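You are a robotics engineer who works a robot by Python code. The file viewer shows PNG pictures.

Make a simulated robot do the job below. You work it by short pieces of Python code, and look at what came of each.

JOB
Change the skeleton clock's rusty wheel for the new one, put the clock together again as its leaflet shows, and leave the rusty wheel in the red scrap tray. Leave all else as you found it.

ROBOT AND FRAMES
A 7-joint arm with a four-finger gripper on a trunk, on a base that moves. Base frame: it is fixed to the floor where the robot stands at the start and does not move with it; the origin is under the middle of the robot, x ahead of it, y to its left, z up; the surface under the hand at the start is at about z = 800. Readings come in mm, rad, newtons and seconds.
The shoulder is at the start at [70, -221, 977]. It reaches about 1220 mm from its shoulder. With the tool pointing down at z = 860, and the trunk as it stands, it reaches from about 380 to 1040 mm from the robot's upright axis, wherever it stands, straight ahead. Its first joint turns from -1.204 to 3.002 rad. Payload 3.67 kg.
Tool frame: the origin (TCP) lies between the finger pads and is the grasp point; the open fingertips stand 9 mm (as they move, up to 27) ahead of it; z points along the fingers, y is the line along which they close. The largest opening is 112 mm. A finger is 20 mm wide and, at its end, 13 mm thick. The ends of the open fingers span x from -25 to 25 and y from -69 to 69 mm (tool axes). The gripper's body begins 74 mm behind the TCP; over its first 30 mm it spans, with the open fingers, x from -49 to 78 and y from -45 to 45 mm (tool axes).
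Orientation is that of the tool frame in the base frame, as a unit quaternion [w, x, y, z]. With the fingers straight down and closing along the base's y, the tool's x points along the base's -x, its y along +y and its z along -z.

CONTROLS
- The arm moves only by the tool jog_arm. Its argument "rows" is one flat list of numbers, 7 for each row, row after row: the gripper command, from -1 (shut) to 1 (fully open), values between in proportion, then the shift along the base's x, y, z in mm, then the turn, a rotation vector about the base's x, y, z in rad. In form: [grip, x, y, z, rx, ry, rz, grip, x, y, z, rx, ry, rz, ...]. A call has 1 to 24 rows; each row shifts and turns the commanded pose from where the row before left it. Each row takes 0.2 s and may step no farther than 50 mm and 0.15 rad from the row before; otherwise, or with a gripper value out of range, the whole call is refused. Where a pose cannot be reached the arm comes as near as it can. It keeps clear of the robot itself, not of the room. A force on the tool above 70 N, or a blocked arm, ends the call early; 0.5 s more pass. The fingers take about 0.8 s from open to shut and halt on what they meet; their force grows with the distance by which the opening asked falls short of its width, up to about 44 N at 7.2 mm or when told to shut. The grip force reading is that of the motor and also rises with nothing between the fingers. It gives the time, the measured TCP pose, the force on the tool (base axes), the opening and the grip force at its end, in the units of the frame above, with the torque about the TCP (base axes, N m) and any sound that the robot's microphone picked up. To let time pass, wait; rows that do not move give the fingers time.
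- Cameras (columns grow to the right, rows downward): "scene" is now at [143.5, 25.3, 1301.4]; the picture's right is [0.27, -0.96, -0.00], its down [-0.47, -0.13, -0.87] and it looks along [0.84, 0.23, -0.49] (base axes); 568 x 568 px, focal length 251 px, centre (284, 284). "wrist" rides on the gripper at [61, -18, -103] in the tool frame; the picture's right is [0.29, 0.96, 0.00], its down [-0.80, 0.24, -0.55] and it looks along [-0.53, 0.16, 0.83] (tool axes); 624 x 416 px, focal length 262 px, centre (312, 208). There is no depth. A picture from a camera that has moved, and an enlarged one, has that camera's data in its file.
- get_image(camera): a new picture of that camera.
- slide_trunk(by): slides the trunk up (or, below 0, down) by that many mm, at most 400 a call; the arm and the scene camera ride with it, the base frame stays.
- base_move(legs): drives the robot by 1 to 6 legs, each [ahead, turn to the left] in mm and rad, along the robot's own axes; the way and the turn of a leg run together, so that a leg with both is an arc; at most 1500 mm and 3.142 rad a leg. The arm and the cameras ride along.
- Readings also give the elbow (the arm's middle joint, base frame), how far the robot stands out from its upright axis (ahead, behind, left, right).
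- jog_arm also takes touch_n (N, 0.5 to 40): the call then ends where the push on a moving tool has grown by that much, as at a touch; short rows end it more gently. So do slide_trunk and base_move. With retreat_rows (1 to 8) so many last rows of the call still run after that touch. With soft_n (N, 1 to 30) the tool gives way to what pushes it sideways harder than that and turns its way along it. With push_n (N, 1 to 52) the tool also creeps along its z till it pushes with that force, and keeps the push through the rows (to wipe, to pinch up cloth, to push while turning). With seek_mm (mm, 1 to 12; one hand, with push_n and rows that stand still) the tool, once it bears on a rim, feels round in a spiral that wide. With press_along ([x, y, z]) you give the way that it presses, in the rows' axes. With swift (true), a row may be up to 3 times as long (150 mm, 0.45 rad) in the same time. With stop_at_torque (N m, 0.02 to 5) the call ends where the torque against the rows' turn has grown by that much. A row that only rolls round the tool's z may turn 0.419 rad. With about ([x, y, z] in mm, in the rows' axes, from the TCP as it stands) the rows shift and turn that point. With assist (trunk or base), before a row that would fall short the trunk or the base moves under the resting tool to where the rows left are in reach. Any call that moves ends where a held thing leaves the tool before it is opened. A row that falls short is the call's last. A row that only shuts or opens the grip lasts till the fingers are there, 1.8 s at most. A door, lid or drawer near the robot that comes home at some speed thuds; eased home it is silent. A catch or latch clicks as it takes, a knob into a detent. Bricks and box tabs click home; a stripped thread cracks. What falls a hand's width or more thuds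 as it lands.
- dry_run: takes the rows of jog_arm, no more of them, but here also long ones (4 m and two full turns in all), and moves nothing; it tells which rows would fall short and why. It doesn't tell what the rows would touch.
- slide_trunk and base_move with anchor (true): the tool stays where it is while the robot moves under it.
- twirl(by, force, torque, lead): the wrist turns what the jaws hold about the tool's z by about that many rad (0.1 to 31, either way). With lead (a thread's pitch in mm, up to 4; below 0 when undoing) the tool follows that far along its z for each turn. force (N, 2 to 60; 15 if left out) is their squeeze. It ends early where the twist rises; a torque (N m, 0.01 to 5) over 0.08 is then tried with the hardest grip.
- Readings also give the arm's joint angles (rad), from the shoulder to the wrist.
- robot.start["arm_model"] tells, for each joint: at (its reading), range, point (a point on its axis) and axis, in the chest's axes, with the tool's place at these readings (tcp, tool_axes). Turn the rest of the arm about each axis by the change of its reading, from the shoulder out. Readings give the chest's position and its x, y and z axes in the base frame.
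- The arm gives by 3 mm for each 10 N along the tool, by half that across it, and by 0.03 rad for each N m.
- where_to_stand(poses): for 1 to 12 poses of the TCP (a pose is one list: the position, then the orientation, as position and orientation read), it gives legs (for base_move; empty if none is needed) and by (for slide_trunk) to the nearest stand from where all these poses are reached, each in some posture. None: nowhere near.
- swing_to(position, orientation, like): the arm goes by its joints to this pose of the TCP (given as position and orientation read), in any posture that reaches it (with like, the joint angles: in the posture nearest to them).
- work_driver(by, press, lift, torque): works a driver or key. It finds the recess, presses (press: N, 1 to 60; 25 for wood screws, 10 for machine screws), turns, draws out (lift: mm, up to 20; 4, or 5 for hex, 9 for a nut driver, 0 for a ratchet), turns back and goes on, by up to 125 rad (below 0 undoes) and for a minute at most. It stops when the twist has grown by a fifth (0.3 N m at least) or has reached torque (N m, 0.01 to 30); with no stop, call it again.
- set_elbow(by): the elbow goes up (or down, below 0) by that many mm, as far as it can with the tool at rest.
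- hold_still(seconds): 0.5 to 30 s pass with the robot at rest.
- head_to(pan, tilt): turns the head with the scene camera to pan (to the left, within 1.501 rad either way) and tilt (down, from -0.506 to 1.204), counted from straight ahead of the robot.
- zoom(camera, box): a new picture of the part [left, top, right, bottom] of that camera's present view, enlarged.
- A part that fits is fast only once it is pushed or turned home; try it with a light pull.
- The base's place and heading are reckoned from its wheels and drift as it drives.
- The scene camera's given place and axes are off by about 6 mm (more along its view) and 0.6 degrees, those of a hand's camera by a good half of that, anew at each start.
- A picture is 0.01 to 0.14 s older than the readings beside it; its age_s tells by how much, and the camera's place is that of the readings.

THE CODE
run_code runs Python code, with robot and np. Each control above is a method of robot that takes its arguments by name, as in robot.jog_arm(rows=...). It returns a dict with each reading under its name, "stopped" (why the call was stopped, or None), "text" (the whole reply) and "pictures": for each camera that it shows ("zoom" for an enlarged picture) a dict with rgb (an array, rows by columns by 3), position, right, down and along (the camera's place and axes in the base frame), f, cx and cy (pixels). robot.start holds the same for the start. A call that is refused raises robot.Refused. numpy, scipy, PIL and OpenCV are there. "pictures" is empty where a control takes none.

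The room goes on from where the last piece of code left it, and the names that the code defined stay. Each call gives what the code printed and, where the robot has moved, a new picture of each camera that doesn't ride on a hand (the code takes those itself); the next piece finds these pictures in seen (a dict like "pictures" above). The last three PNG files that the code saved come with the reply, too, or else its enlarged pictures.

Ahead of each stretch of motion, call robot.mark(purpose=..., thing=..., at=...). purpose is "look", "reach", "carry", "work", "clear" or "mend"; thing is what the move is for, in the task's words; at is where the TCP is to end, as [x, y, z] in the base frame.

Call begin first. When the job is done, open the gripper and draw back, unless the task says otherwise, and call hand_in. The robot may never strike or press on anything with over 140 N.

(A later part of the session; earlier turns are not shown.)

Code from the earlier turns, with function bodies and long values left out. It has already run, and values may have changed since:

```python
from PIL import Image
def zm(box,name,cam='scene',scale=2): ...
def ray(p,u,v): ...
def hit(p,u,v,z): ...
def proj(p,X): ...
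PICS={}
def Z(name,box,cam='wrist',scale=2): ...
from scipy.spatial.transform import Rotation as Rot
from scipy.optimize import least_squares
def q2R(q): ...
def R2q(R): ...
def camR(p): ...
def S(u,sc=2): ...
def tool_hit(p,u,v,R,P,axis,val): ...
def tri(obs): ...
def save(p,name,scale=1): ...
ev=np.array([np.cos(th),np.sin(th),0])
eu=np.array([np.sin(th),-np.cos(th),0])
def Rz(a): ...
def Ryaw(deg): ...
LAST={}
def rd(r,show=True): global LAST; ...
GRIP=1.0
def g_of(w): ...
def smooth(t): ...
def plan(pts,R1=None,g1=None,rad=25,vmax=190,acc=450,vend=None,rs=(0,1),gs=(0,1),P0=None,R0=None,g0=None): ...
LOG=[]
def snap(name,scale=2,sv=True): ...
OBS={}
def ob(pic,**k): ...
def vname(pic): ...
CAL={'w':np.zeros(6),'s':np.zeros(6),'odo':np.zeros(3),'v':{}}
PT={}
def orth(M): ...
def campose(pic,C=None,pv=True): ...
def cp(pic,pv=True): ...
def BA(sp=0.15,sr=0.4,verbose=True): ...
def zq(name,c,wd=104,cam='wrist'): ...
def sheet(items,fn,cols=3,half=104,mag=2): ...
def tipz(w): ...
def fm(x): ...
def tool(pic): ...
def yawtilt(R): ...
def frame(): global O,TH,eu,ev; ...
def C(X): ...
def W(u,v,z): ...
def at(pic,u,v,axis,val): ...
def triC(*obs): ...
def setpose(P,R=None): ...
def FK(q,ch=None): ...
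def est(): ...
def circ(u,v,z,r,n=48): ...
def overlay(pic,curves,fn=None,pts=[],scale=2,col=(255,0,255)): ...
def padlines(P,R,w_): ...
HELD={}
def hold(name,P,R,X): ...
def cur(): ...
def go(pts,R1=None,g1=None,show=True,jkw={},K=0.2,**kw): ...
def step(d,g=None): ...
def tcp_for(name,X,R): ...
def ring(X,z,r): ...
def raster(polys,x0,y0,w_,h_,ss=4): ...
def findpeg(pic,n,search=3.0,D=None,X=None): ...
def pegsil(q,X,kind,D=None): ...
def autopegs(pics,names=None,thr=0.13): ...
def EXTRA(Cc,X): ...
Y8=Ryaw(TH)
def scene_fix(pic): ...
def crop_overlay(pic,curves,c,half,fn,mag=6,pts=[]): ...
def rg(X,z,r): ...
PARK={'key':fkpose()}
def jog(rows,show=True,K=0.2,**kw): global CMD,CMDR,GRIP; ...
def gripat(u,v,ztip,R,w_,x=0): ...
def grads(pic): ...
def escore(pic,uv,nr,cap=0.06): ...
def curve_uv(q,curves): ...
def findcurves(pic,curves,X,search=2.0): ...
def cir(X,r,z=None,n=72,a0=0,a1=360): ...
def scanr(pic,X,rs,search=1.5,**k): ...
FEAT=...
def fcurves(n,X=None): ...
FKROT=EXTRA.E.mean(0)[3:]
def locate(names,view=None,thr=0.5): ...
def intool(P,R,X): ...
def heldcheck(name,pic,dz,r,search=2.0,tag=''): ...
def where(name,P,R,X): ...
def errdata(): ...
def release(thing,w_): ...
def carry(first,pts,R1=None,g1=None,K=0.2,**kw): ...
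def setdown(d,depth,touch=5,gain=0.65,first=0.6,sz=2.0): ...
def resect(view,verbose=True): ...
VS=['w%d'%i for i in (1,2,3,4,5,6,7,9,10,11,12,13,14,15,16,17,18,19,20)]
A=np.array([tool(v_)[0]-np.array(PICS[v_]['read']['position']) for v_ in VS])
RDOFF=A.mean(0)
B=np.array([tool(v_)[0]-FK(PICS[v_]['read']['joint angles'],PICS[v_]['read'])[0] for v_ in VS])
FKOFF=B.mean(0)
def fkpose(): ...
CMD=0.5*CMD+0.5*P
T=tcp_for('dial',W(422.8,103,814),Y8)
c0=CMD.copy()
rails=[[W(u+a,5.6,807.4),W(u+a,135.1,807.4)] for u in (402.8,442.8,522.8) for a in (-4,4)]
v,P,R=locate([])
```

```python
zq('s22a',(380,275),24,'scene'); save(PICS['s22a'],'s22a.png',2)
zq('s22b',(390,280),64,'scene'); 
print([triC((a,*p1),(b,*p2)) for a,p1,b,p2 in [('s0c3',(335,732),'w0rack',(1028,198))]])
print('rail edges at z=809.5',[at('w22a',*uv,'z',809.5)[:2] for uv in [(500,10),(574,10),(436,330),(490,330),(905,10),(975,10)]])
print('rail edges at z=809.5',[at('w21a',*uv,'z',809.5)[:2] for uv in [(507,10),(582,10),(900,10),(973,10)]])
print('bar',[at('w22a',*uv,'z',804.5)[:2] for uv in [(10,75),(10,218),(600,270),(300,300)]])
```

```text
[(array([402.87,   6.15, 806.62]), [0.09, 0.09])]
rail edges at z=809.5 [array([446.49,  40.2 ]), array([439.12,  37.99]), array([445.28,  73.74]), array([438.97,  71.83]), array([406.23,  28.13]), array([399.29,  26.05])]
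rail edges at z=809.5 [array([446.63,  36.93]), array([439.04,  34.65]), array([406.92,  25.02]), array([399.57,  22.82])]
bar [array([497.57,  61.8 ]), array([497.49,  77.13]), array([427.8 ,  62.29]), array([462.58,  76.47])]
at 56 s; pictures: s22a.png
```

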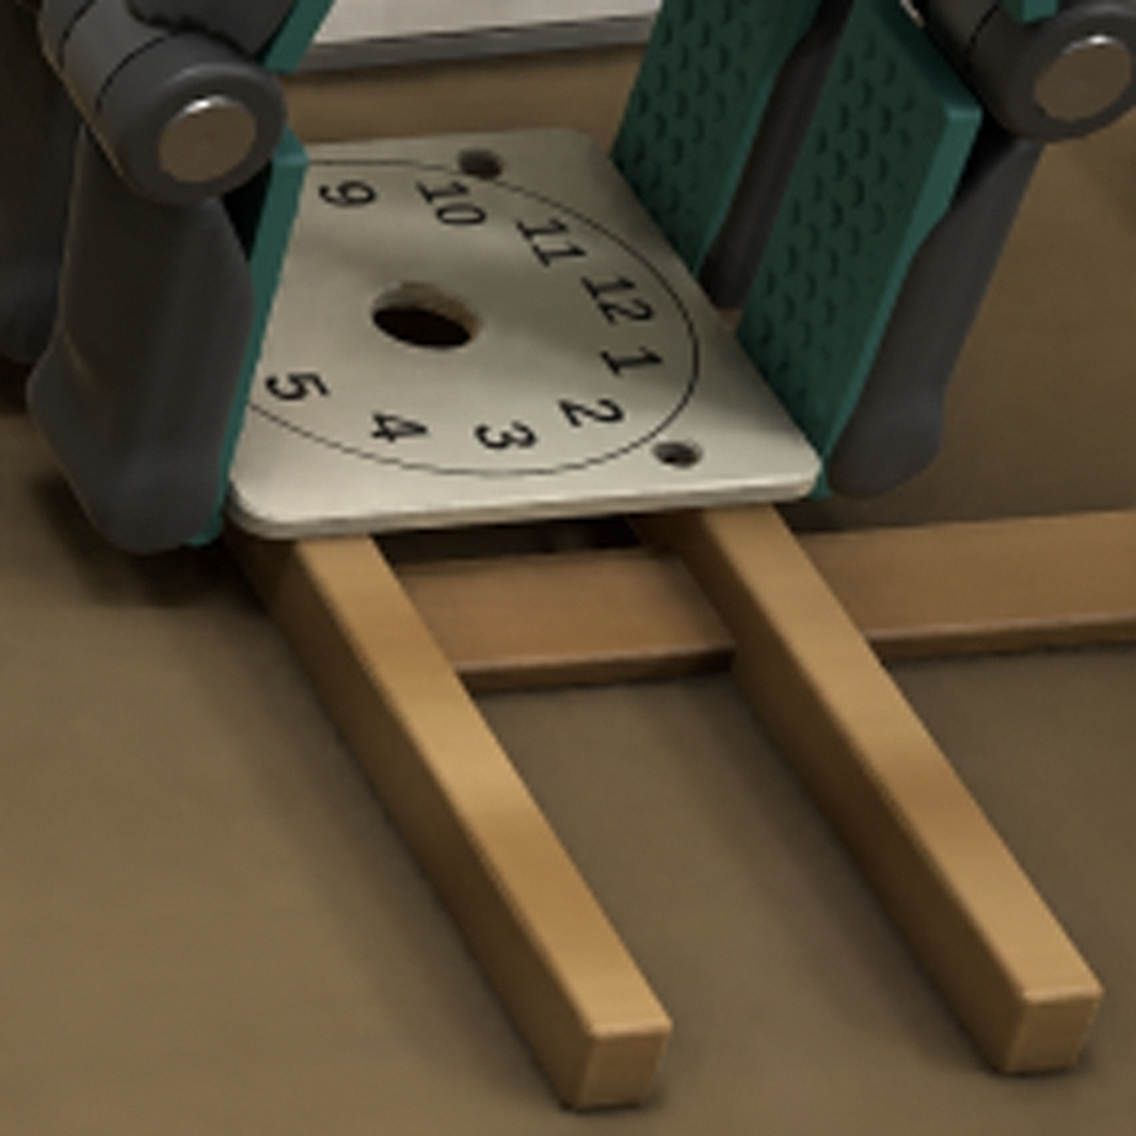

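```python
PARK['dial']=(P.copy(),R.copy())
zq('s22c',(259,284),48,'scene'); save(PICS['s22c'],'s22c.png',2); zq('s22d',(305,282),52,'scene')
ob('s22c',nutL=tuple(findcurves('s22c',fcurves('nutL'),PT['nutL'])[0]*2),h4=tuple(findcurves('s22c',fcurves('h4'),PT['h4'])[0]*2))
for n in ('h5','h6','h7','nutR'):
    a=findcurves('s22d',fcurves(n),PT[n]); print(n,a); ob('s22d',**{n:tuple(a[0]*2)})
scene_fix('s22c')
```

```text
h5 (array([145.3 , 286.74]), 0.6093481261522977, array([ 0.24, -0.12]))
h6 (array([256.39, 278.42]), 0.5948678750998075, array([ 0.3 , -0.12]))
h7 (array([357.87, 270.72]), 0.6055347740439032, array([ 0.27, -0.15]))
nutR (array([489.13, 220.  ]), 0.6819856758014815, array([ 0.35, -0.03]))
s22c []; res [-0.3 -0.3  0.6  0.7  0.3 -0.  -0.1  0.   0.1  0.2 -0.5 -0.6]
at 56 s; pictures: s22c.png
```

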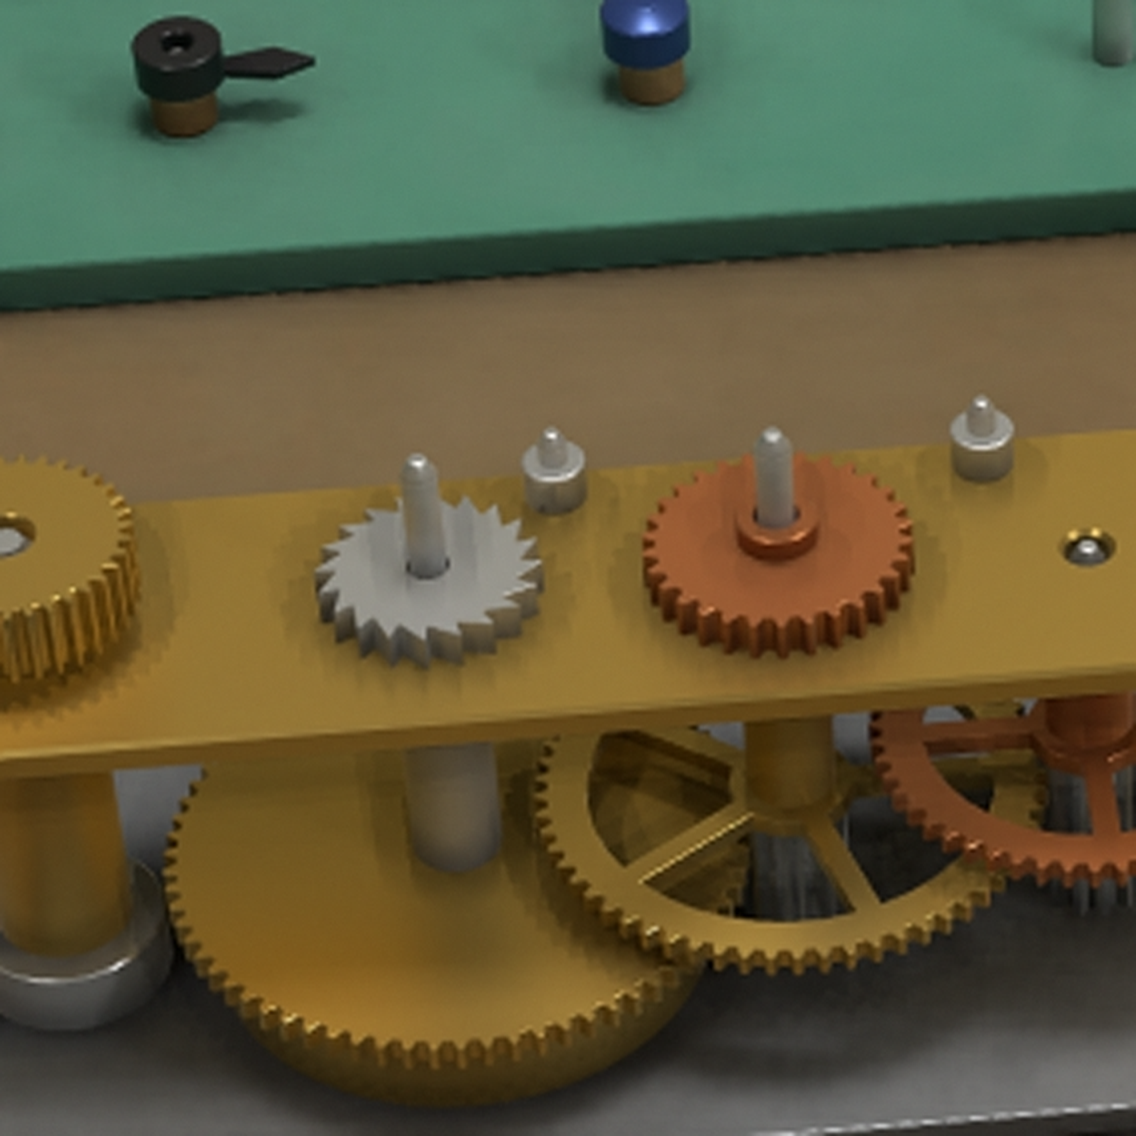

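```python
for n,uv,vv in [('hwL',(642,550),0),('hwR',(914,538),0),('hw front top',(782,627),-14.3),('hw front bot',(784,658),-14.3),('pipe top front',(779,540),-4.4),('pipe bot front',(780,558),-4.4),('pipeL',(737,516),0),('pipeR',(818,513),0),
  ('cpin',(772,429),0),('kpin',(417,455),0),('ratL',(314,574),0),('ratR',(542,563),0),('rat front top',(424,637),-12.2),('rat front bot',(427,668),-12.2),('rat hole',(427,566),0),
  ('postL tip',(550,429),15.6),('postL l',(522,462),15.6),('postL r',(585,460),15.6),('postL bot',(556,512),12.1),('postL top',(554,484),12.1),('postR tip',(981,396),15.6),('plate front top',(600,707),-19.4),('plate front bot',(600,730),-19.4)]:
    print(n,at('s22c',*uv,'v',vv))
print(triC(('s22c',417,455),('w9a',1075,744),('w11a',1060,635)), triC(('s22c',772,429),('w15a',598,641),('w19a',512,583)))
```

```text
hwL [ 66.86   0.   869.23]
hwR [ 96.18  -0.   868.02]
hw front top [ 81.01 -14.3  869.28]
hw front bot [ 81.03 -14.3  864.87]
pipe top front [ 81.5   -4.4  872.94]
pipe bot front [ 81.49  -4.4  870.4 ]
pipeL [ 77.27   0.   873.01]
pipeR [ 85.96  -0.   872.58]
cpin [ 81.56  -0.   884.71]
kpin [ 44.05   0.   884.74]
ratL [ 31.76   0.   869.33]
ratR [ 56.06   0.   868.46]
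rat front top [ 43.31 -12.2  869.88]
rat front bot [ 43.26 -12.2  865.48]
rat hole [ 43.81   0.   869.26]
postL tip [ 57.87  15.6  874.18]
postL l [ 54.51  15.6  869.82]
postL r [ 61.37  15.6  869.44]
postL bot [ 57.78  12.1  865.28]
postL top [ 57.84  12.1  869.28]
postR tip [105.    15.6  874.35]
plate front top [ 61.23 -19.4  864.5 ]
plate front bot [ 61.02 -19.4  861.23]
(array([ 44.25,  -0.31, 884.82]), [0.24, 0.14, 0.09]) (array([ 81.71,   0.05, 884.55]), [0.17, 0.06, 0.12])
at 56 s; pictures: none, as the robot has not moved
```

```python
def clearance(c,r,yaw,xo,obst,c0=3.0):
    # yaw relative to the clock (0: closing along u); returns least gap between finger ends and obstacles
    R=Ryaw(TH+yaw); ex=np.array([R[:,0]@eu,R[:,0]@ev]); ey=np.array([R[:,1]@eu,R[:,1]@ev]); tc=np.array(c)-xo*ex
    y0=r if abs(xo)>5 else np.sqrt(r*r-25); best=99
    for (ou,ov,orr) in obst:
        d=np.array([ou,ov])-tc; x,y=abs(d@ex),abs(d@ey)
        dx=max(5-x,x-25,0); dy=max(y0-y,y-(y0+c0+13),0); best=min(best,np.hypot(dx,dy)-orr)
    return best
base=[(58,15.6,3.5),(105.1,15.6,3.5),(0,0,13.8)]
for nm,c,r,ob_ in [('hour, ratchet there',(81.55,0),14.7,base+[(44,0,12.2)]),('hour, ratchet gone',(81.55,0),14.7,base+[(44,0,2)]),('ratchet, hour there',(44,0),12.2,base+[(81.55,0,14.7)]),('ratchet, hour gone',(44,0),12.2,base+[(81.55,0,2)])]:
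    print(nm)
    for xo in (0,15,-15,17,-17):
        o=[(yaw,round(clearance(c,r,yaw,xo,ob_),1)) for yaw in range(-60,150,5)]; print('  xo',xo,[(a,float(b)) for a,b in o if b>1.4])
```

```text
hour, ratchet there
  xo 0 []
  xo 15 []
  xo -15 [(105, 2.2), (110, 3.3)]
  xo 17 []
  xo -17 [(105, 2.2), (110, 4.6), (115, 3.3)]
hour, ratchet gone
  xo 0 []
  xo 15 [(75, 2.2)]
  xo -15 [(0, 2.1), (105, 2.2), (110, 3.3)]
  xo 17 [(75, 2.2)]
  xo -17 [(-5, 2.0), (0, 4.1), (5, 2.0), (105, 2.2), (110, 4.6), (115, 3.3)]
ratchet, hour there
  xo 0 []
  xo 15 []
  xo -15 []
  xo 17 []
  xo -17 []
ratchet, hour gone
  xo 0 []
  xo 15 [(-30, 1.8)]
  xo -15 [(-5, 1.8), (0, 2.0)]
  xo 17 [(-30, 3.3), (-25, 2.0)]
  xo -17 [(-5, 1.8), (0, 2.0), (5, 1.8)]
at 56 s; pictures: none, as the robot has not moved
```

```python
def Yc(d): return Ryaw(TH+d)
print([ (l[2]['orientation'],l[2].get("joints allow a turn about the tool's z of"),l[2]['joint angles'][6]) for l in LOG[-6:]])
T=gripat(81.55,0.05,866.0,Yc(-70),29.4,17); c0=CMD.copy()
rows=plan([[c0[0],c0[1],935],[T[0],T[1],935],T+[0,0,2]],Yc(-70),g_of(36),rad=[35,18],rs=(0.1,0.85),gs=(0.2,0.7),vend=200)
print(len(rows),robot.dry_run(rows=[x for r_ in rows[:24] for x in r_])['text'])
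```

```text
[([-0.001, 0.758, -0.653, 0.0], [2.269, -2.618], -0.808), ([-0.002, 0.758, -0.653, 0.0], [2.269, -2.793], -0.728), ([-0.003, 0.758, -0.653, -0.001], [2.269, -2.793], -0.73), ([0.001, -0.077, 0.997, -0.001], [4.189, -3.665], -0.082), ([0.001, -0.077, 0.997, -0.001], [4.189, -3.665], -0.08), ([0.001, -0.077, 0.997, -0.001], [4.189, -3.665], -0.08)]
20 every row is in reach
at 56 s; pictures: scene
```

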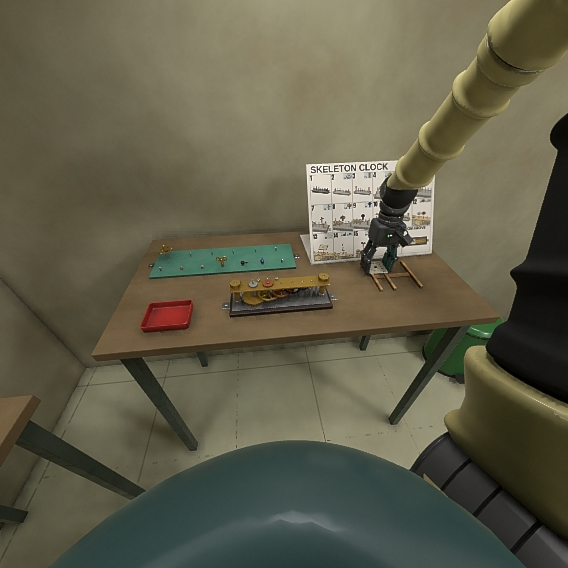

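```python
release('dial',67)
T=gripat(81.55,0.05,866.0,Yc(-70),29.4,17); c0=CMD.copy()
robot.mark(purpose='reach',thing='copper hour wheel',at=list(map(float,T)))
go([[c0[0],c0[1],935],[T[0],T[1],940],T+[0,0,5]],Yc(-70),g_of(36),rad=[35,18],rs=(0.1,0.85),gs=(0.2,0.7),vend=200)
PT['hw']=W(81.55,0.05,869.1); PT['pipe']=W(81.55,0.05,873.0); FEAT['pipe']=[(4.35,-0.3)]; PT['cpin']=W(81.62,0.03,884.6); PT['kpin']=W(44.1,-0.1,884.8)
v,P,R=locate(['h4','h5','h6','nutL','nutR','F7','B6'],thr=0.5); print('wheel top in tool',intool(P,R,PT['hw']),'tip',tipz(29.4))
Z(v+'a',[205,55,475,235]); overlay(v+'a',[cir(PT['hw'],14.7),cir(PT['pipe'],4.4),cir(W(44,0,869.2),12.2)]+padlines(P,R,LAST['grip_width']),pts=[PT['cpin'],PT['kpin']])
```

```text
t 56.9 n 1 fk [423.19 104.35 831.81] rd [422.96 103.64 830.3 ] e [ 0.9  -0.38 -0.24] er [ 2. -2. -1.] F [ 0.1 -0.1  0.4] M [-0.02, -0.02, -0.01] w 66.5 gf 0.1  
t 61.1 n 20 fk [ 98.7    7.22 897.87] rd [ 98.66   7.81 897.5 ] e [ 1.17  1.36 -0.17] er [-2.  7.  1.] F [ 0.4  0.1 -0.1] M [0.02, 0.01, 0.02] w 36.1 gf 0.1  
['h4:0.65', 'h5 NO 0.21', 'h6 NO 0.2', 'nutR NO 0.01', 'F7 NO None', 'B6:0.13']
w23 tool [ 97.97   6.99 897.84] yaw -69.9 tilt [-2.  6.] vs fk [-0.61  0.52 -0.28] res [-0.2 -0.1  0.4 -0. ]
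wheel top in tool [17.76 -0.71 28.77] tip 27.032744269980157
at 61 s; pictures: scene, w23a.png
```

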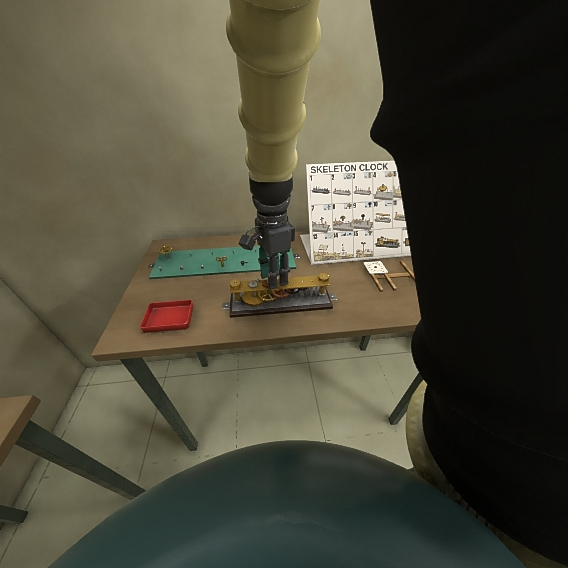

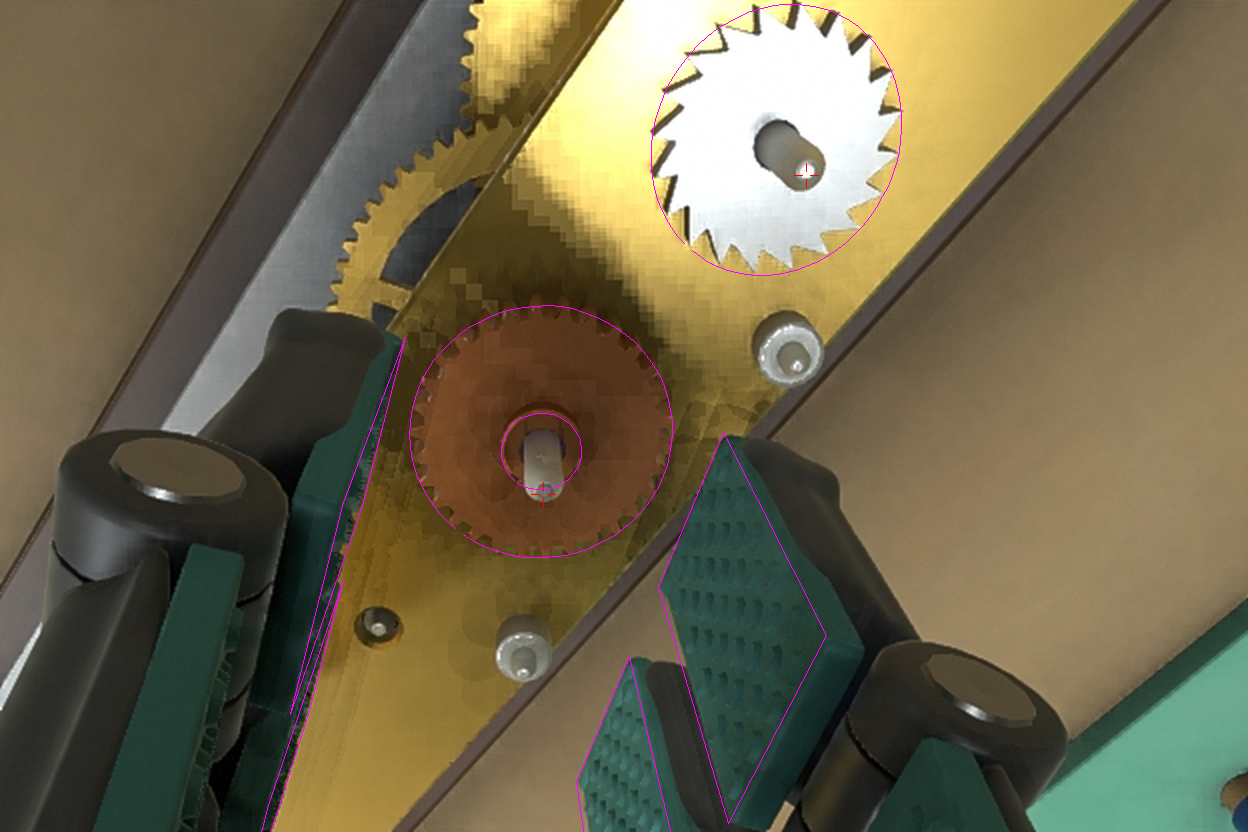

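```python
def approach(P,Pdes,g=None,n=2,keep=0.4,R=None,Rdes=None,**kw):
    d=Pdes-keep*(P-CMD)-CMD; rv=np.zeros(3) if Rdes is None else Rot.from_matrix(Rdes@R.T).as_rotvec()
    g=GRIP if g is None else g; g0=GRIP; rows=[]
    for i in range(n):
        f=1/n; lat=(0.7 if i==0 else 0.3/(n-1)) if n>1 else 1
        rows.append([g0+(g-g0)*(i+1)/n,d[0]*lat,d[1]*lat,d[2]*f,*(rv*lat)])
    return jog(rows,K=0,**kw)
Tg=gripat(81.55,0.05,865.8,Yc(-70),29.4,16.5)
approach(P,Tg,g_of(33),n=2)
v,P,R=locate(['h4','B6','pipe'],thr=0.5); print('wheel top in tool',intool(P,R,PT['hw']),'tip height',P[2]-tipz(29.4))
```

```text
t 62.0 n 2 fk [ 96.98   5.63 894.2 ] rd [ 96.86   5.96 893.9 ] e [0.01 0.28 1.3 ] er [ 0. -1.  1.] F [0.5 2.1 3.8] M [-0.02, -0.04, 0.0] w 33.3 gf 0.0  
['h4:0.58', 'B6:0.14', 'pipe:0.53']
w24 tool [ 96.75   5.51 893.92] yaw -69.84 tilt [ 0. -0.] vs fk [-0.2   0.36 -0.47] res [ 0.8 -1.3  0.5 -0.1 -1.1  1.1]
wheel top in tool [16.14  0.1  24.82] tip height 866.8830872521987
at 62 s; pictures: scene, 247_zoom.png, 248_zoom.png, 249_zoom.png
```

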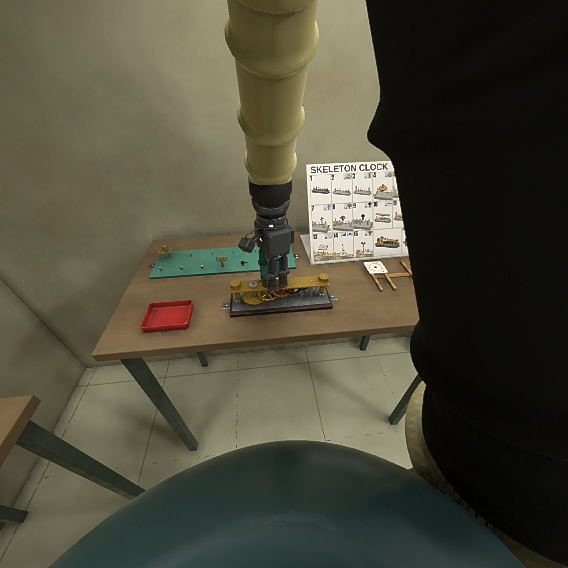

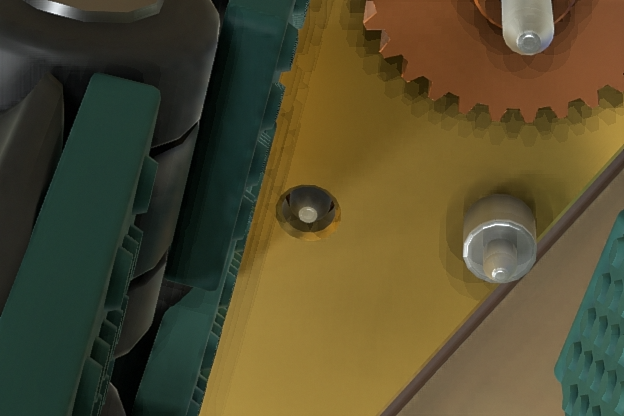

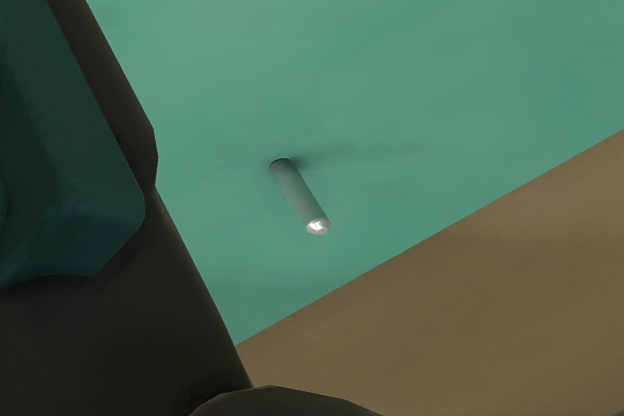

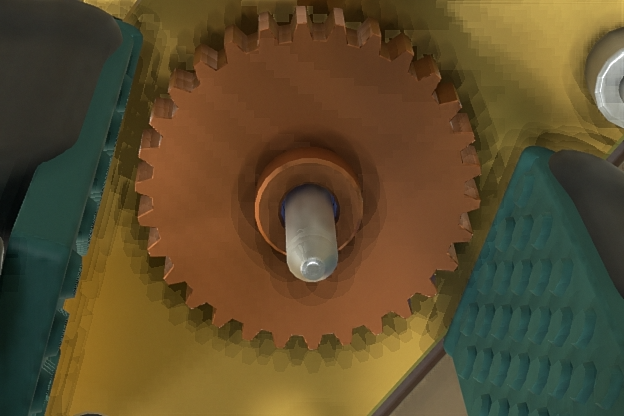

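```python
zq('s24a',(272,282),40,'scene'); 
for n in ('h5','nutL'):
    pass
zq('s24b',(305,282),52,'scene'); zq('s24c',(240,284),40,'scene')
for n,pic in (('h6','s24b'),('h7','s24b'),('nutR','s24b'),('nutL','s24c')):
    a=findcurves(pic,fcurves(n),PT[n]); print(n,a); ob(pic,**{n:tuple(a[0]*2)})
scene_fix('s24c')
overlay('s24a',padlines(P,R,33.3)+[[W(20,-19.4,865),W(140,-19.4,865)]])
print(at('w24h4',620,425,'z',865.2))
print(triC(('w24h4',618,425),('w23a',379,627),('w9a',197,399),('w15a',737,100),('s22c',1088,546),('w3a',632,89)))
```

```text
h6 (array([256.69, 279.16]), 0.5945526804588458, array([ 0.27, -0.18]))
h7 (array([358.37, 271.35]), 0.6065441884946632, array([ 0.3 , -0.24]))
nutR (array([489.58, 221.05]), 0.6917702437441063, array([ 0.38, -0.03]))
nutL (array([216.15, 267.46]), 0.643142404146366, array([ 0.2 , -0.04]))
s24c []; res [ 0.2  0.3  0.   0.7 -0.5 -0.9  0.2 -0.2]
[114.86   0.07 865.2 ]
(array([115.05,   0.08, 864.8 ]), [0.08, 0.19, 0.04, 0.05, 0.1, 0.01])
at 62 s; pictures: s24a.png
```

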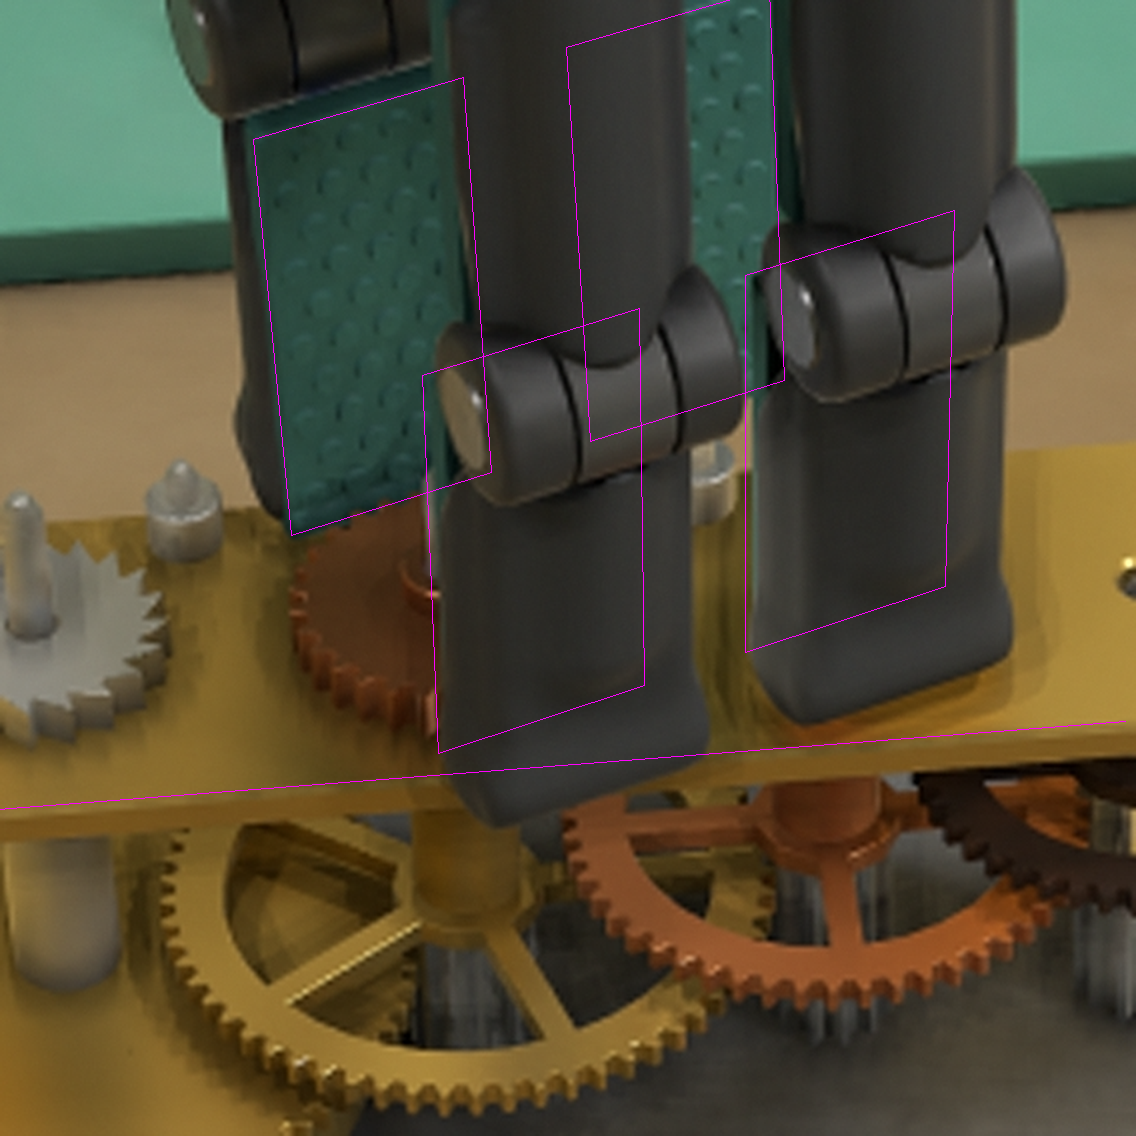

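```python
jog([step((0,0,1.2),g_of(31.5)),step((0,0,0),g_of(23.5))],K=0)
v,P,R=locate(['h4','B6','pipe'],thr=0.5); hold('hour',P,R,W(81.55,0.05,865.0))
Z(v+'a',[235,75,415,195]); overlay(v+'a',[cir(PT['hw'],14.7),cir(PT['pipe'],4.4)],pts=[PT['cpin']]); HOURREF=v+'a'
```

```text
t 62.5 n 2 fk [ 96.9    5.74 894.15] rd [ 96.79   6.17 893.9 ] e [-0.07  0.39  0.05] er [ 0. -0.  3.] F [-0.5 -0.   0.2] M [-0.02, 0.04, 0.04] w 27.6 gf 16.5  
['h4 NO 0.28', 'B6:0.14', 'pipe:0.55']
w25 tool [ 96.78   5.64 894.23] yaw -69.8 tilt [-0.  0.] vs fk [-0.07  0.49 -0.05] res [ 0.3 -0.2 -0.2  0.1]
held hour [16.22  0.01 29.23]
at 63 s; pictures: scene, w25a.png
```

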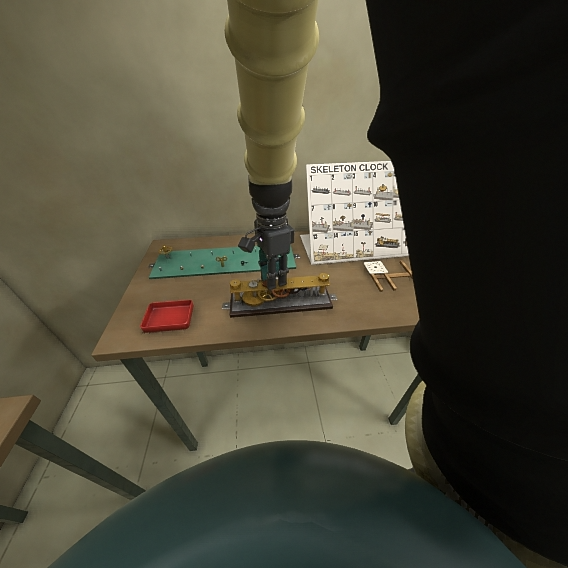

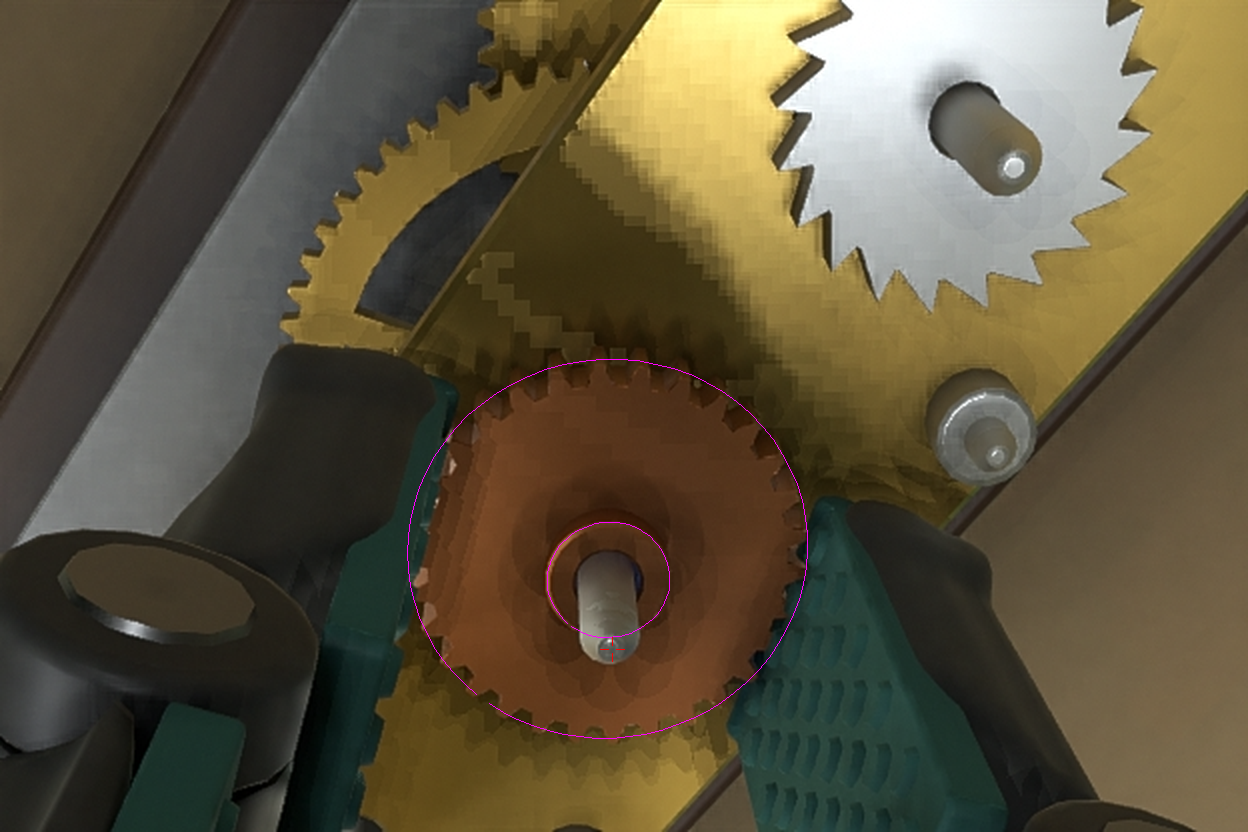

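```python
T=tcp_for('hour',[*PT['F3'][:2],821],Yc(-30)); c0=CMD.copy()
robot.mark(purpose='carry',thing='copper hour wheel',at=list(map(float,T-[0,0,7.5])))
GRIP=g_of(22)
carry([1.5,3,5,6,6],[c0+[0,0,42],[T[0],T[1],c0[2]+30],T],Yc(-30),rad=[9,40],rs=(0.1,0.8),vend=200)
v,P,R=locate(['F2','F1','B2','B3','B4']); d=where('hour',P,R,PT['F3']); Z(v+'a',[235,75,415,195]); heldcheck('hour',v+'a',7.7,4.35)
X=P+R@HELD['hour']['t']; overlay(v+'a',[cir(X+[0,0,4.1],14.7),cir(X+[0,0,8],4.4)])
```

```text
t 67.1 n 21 fk [-107.79  184.54  850.92] rd [-108.07  184.86  850.3 ] e [0.78 0.24 0.69] er [-3. -2. -4.] F [-0.4 -0.6 -0.2] M [-0.01, -0.01, 0.01] w 27.6 gf 29.0  
['F2:0.01', 'F1:0.03', 'B2 NO None', 'B3 NO 0.24', 'B4 NO None']
w26 tool [-108.28  184.37  851.12] yaw -30.27 tilt [-2. -3.] vs fk [-0.62  0.32 -0.32] res [-0.2 -0.3  0.4  0.4]
hour at [-116.39  170.44  821.83] to go [-0.3  -0.19 -4.57]
hour in tool [15.78 -0.05 29.23] was [16.22  0.01 29.23] score 0.53
at 67 s; pictures: scene, w26a.png
```

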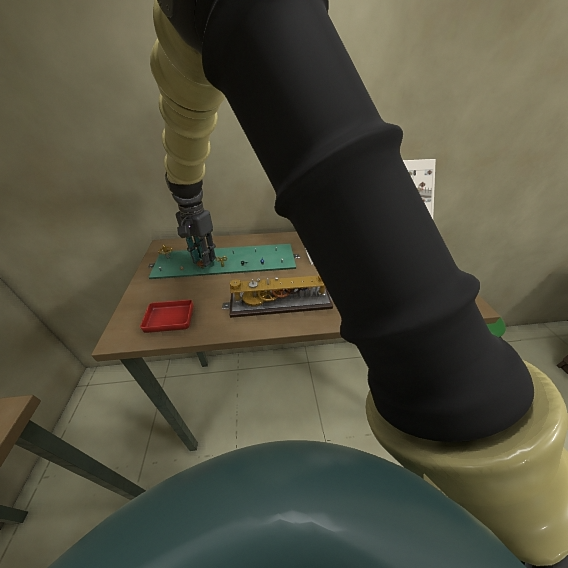

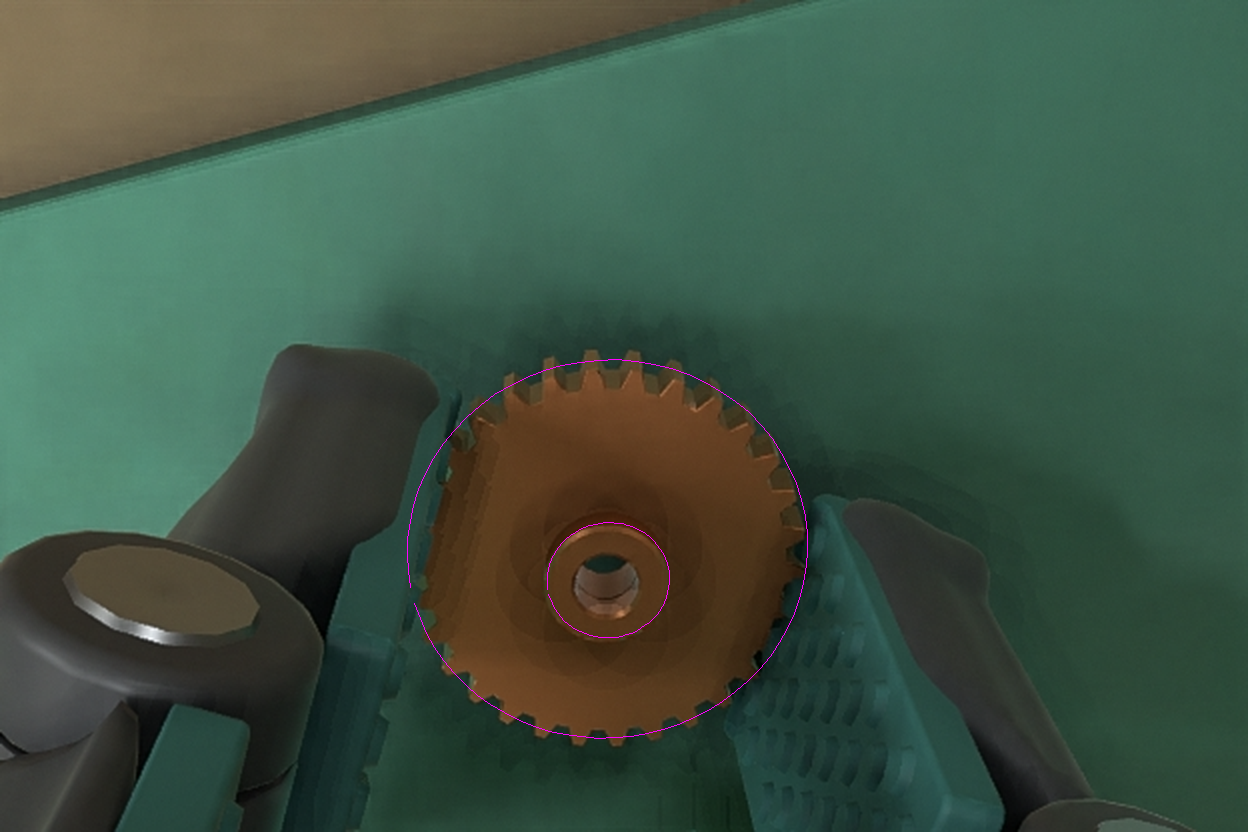

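```python
HELD['hour']['t']=np.array([15.95,-0.05,29.2])
setdown((-0.43,-0.42),11,touch=4,gain=0.7)
v,P,R=locate(['F2','F1']); d=where('hour',P,R,PT['F3']); Z(v+'a',[235,75,415,195],scale=1); heldcheck('hour',v+'a',7.7,4.35); zq('tmp',(203,263),40,'scene'); save(PICS['tmp'],'o.png')
```

```text
t 69.0 n 7 fk [-108.44  184.16  842.96] rd [-108.64  184.44  843.2 ] e [0.27 0.12 0.  ] er [-1. -0. -4.] F [-0.  -0.1  2.1] M [-0.05, 0.0, -0.02] w 27.6 gf 28.8 stopped in row 7 (touch) 
['F2:0.01', 'F1:0.03']
w27 tool [-108.8   183.84  843.03] yaw -30.25 tilt [-1. -1.] vs fk [-0.39  0.11  0.42] res [-0.3 -0.3  0.3  0.2]
hour at [-116.74  170.07  813.8 ] to go [0.05 0.18 3.46]
hour in tool [15.94  0.07 29.2 ] was [15.95 -0.05 29.2 ] score 0.51
at 69 s; pictures: scene, w27a.png, o.png
```

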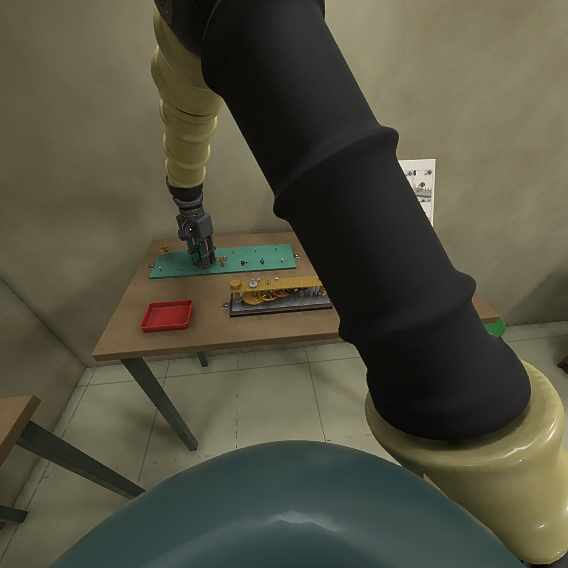

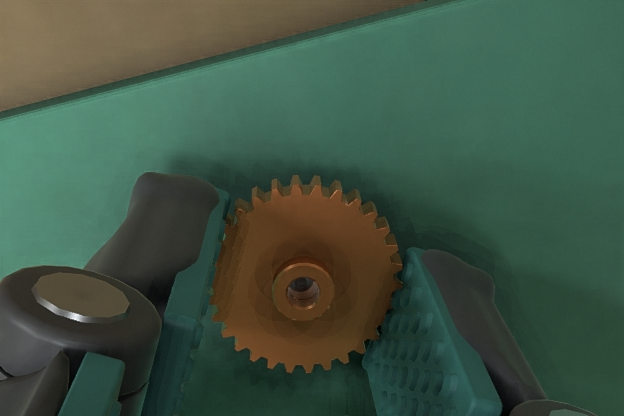

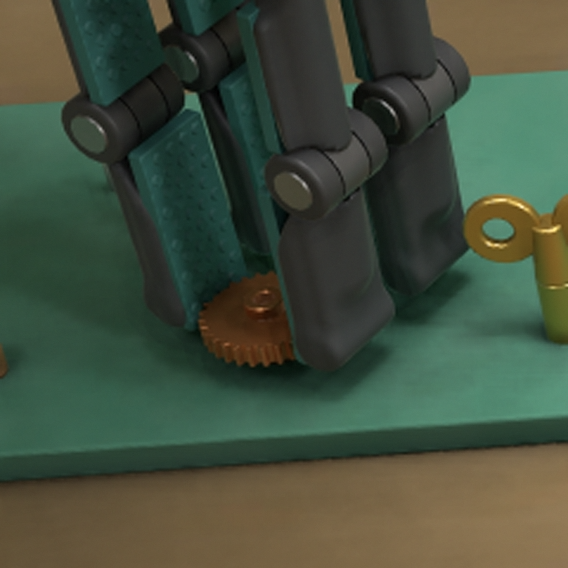

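```python
PARK['hour']=(P.copy(),R.copy())
release('copper hour wheel',35)
T=gripat(44.05,0,867.0,Yc(-30),23,17); c0=CMD.copy()
robot.mark(purpose='reach',thing='grey ratchet wheel',at=list(map(float,T)))
go([[c0[0],c0[1],935],[T[0],T[1],945],T+[0,0,5]],Yc(-30),g_of(30),rad=[30,18],gs=(0.2,0.7),vend=200)
PT['rat']=W(44.05,0,869.3); PT['h3']=W(81.57,0.05,864.8); FEAT['h3']=[(3.1,0)]; PT['h2']=W(44.05,0,864.8); FEAT['h2']=[(3.1,0)]
v,P,R=locate(['h3','h4','h5','nutL','B3','B4','B5','F7'],thr=0.5); print('wheel top in tool',intool(P,R,PT['rat']))
Z(v+'a',[205,55,475,235]); overlay(v+'a',[cir(PT['rat'],12.2),cir(PT['nutL'],13.7)]+padlines(P,R,LAST['grip_width']),pts=[PT['cpin'],PT['kpin']])
```

```text
t 69.6 n 1 fk [-109.16  184.27  842.46] rd [-109.5   184.06  841.5 ] e [-0.44  0.22 -0.5 ] er [-0. -1. -3.] F [ 0.7 -0.5  0.3] M [-0.04, 0.0, 0.02] w 34.5 gf 0.1  
t 73.4 n 17 fk [ 51.71  15.48 897.15] rd [ 51.6   15.65 896.5 ] e [-0.84  0.75 -1.79] er [ 3.  1. -2.] F [-0.7  0.3 -0.8] M [-0.01, 0.01, 0.0] w 30.6 gf 0.1  
['h3 NO 0.19', 'h4:0.7', 'h5:0.66', 'nutL:0.6', 'B3:0.08', 'B4 NO None', 'B5 NO None', 'F7 NO 0.21']
w28 tool [ 52.1   15.09 896.23] yaw -30.13 tilt [4. 0.] vs fk [ 0.43 -0.05 -1.46] res [-0.2 -0.3  0.2 -0.5 -0.8  0.5  0.5 -0. ]
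wheel top in tool [17.05 -0.71 26.95]
at 73 s; pictures: scene, w28a.png
```

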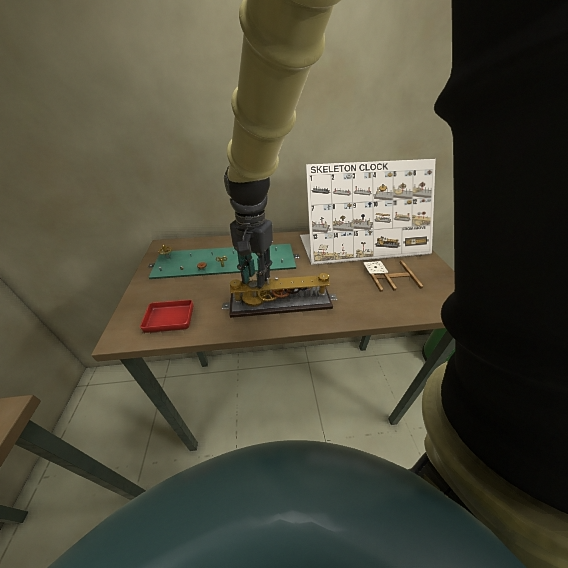

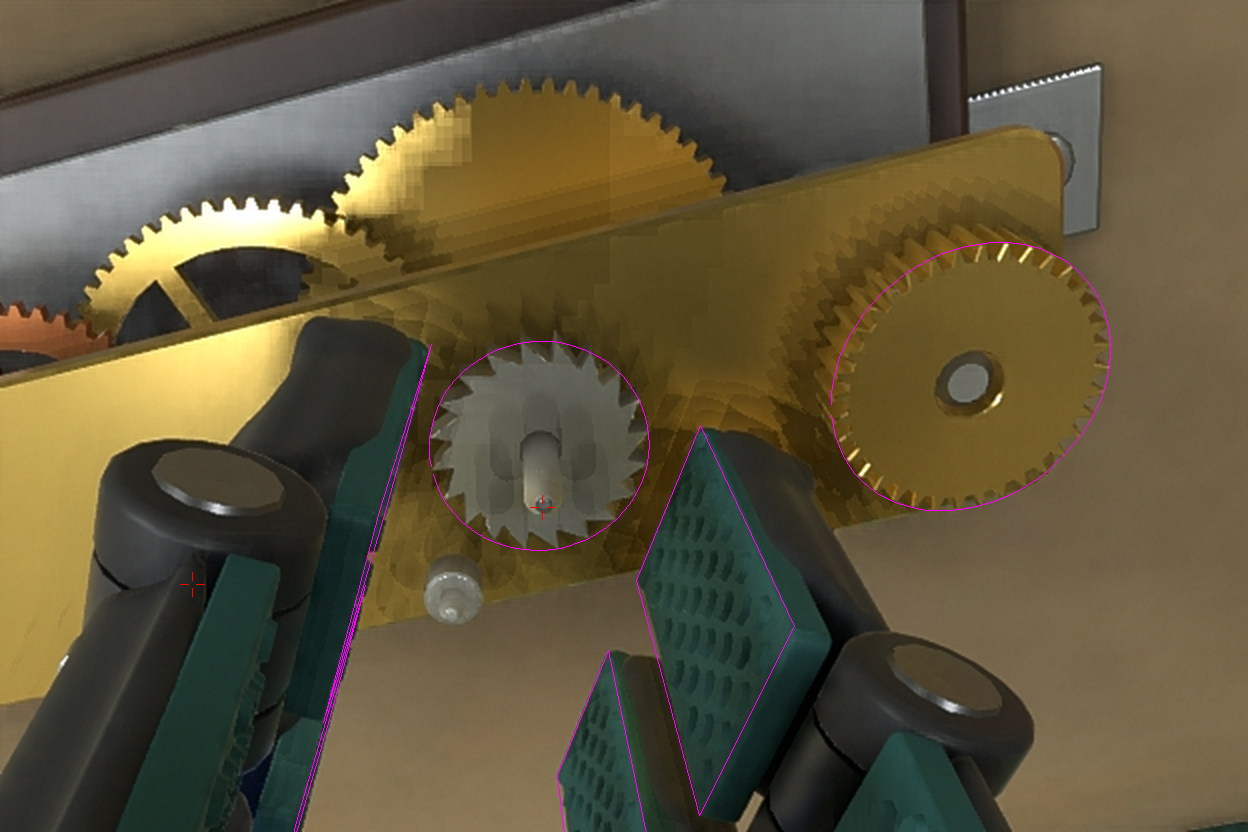

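```python
Tg=gripat(44.05,0,866.0,Yc(-30),23,16.5)
approach(P,Tg,g_of(27),n=3,touch_n=2.0)
v,P,R=locate(['h4','h5','nutL','B3'],thr=0.5); print('wheel top in tool',intool(P,R,PT['rat']),'tip height',P[2]-tipz(24)); Image.new('RGB',(8,8)).save('none.png')
```

```text
t 74.6 n 3 fk [ 52.66  14.75 894.35] rd [ 52.22  15.05 894.  ] e [ 0.25  0.52 -0.03] er [-1.  1. -1.] F [ 0.7 -0.1  0.8] M [-0.03, 0.01, 0.0] w 31.2 gf 0.1 stopped in row 3 (touch) 
['h4:0.67', 'h5:0.63', 'nutL:0.61', 'B3:0.08']
w29 tool [ 52.61  14.28 893.75] yaw -30.09 tilt [ 2. -1.] vs fk [-0.35 -0.02 -0.85] res [-0.1 -0.5  0.4 -0.4 -1.2  0.4  0.7  0.3]
wheel top in tool [16.65  0.19 24.45] tip height 866.7805677223121
at 75 s; pictures: scene, none.png
```

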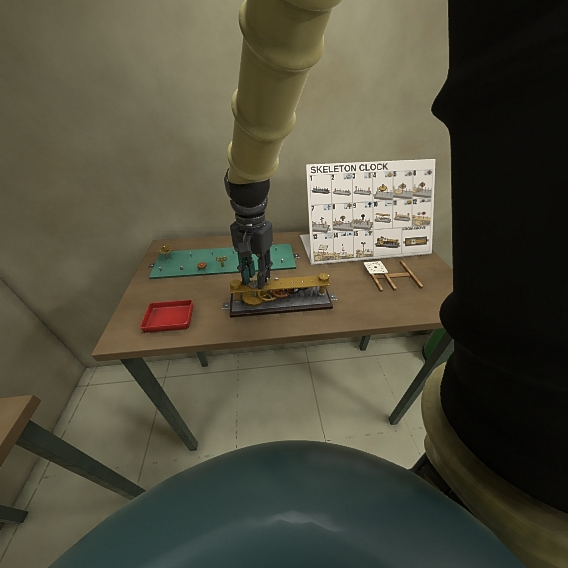

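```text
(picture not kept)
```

```python
jog([step((0,0,0.2),g_of(26)),step((0,0,0),g_of(17.5))],K=0)
v,P,R=locate(['h4','h5','nutL','B3'],thr=0.5); hold('rat',P,R,W(44.05,0,865.0))
Z(v+'a',[235,75,415,195]); overlay(v+'a',[cir(PT['rat'],12.2),cir(PT['rat'],2.3)],pts=[PT['kpin']]); RATREF=v+'a'
```

```text
t 75.5 n 2 fk [ 53.31  14.19 894.68] rd [ 53.2   14.19 894.3 ] e [ 0.9  -0.04  0.1 ] er [ 0. -1. -3.] F [0.3 3.  0.8] M [0.04, -0.08, -0.04] w 21.3 gf 17.7  
['h4:0.7', 'h5:0.64', 'nutL:0.6', 'B3:0.08']
w30 tool [ 52.87  14.61 894.51] yaw -30.15 tilt [ 4. -3.] vs fk [-0.39  0.58 -0.44] res [-0.1 -0.3  0.3 -0.4 -0.6  0.5  0.8  0.2]
held rat [17.1   0.16 29.49]
at 76 s; pictures: scene, w30a.png
```

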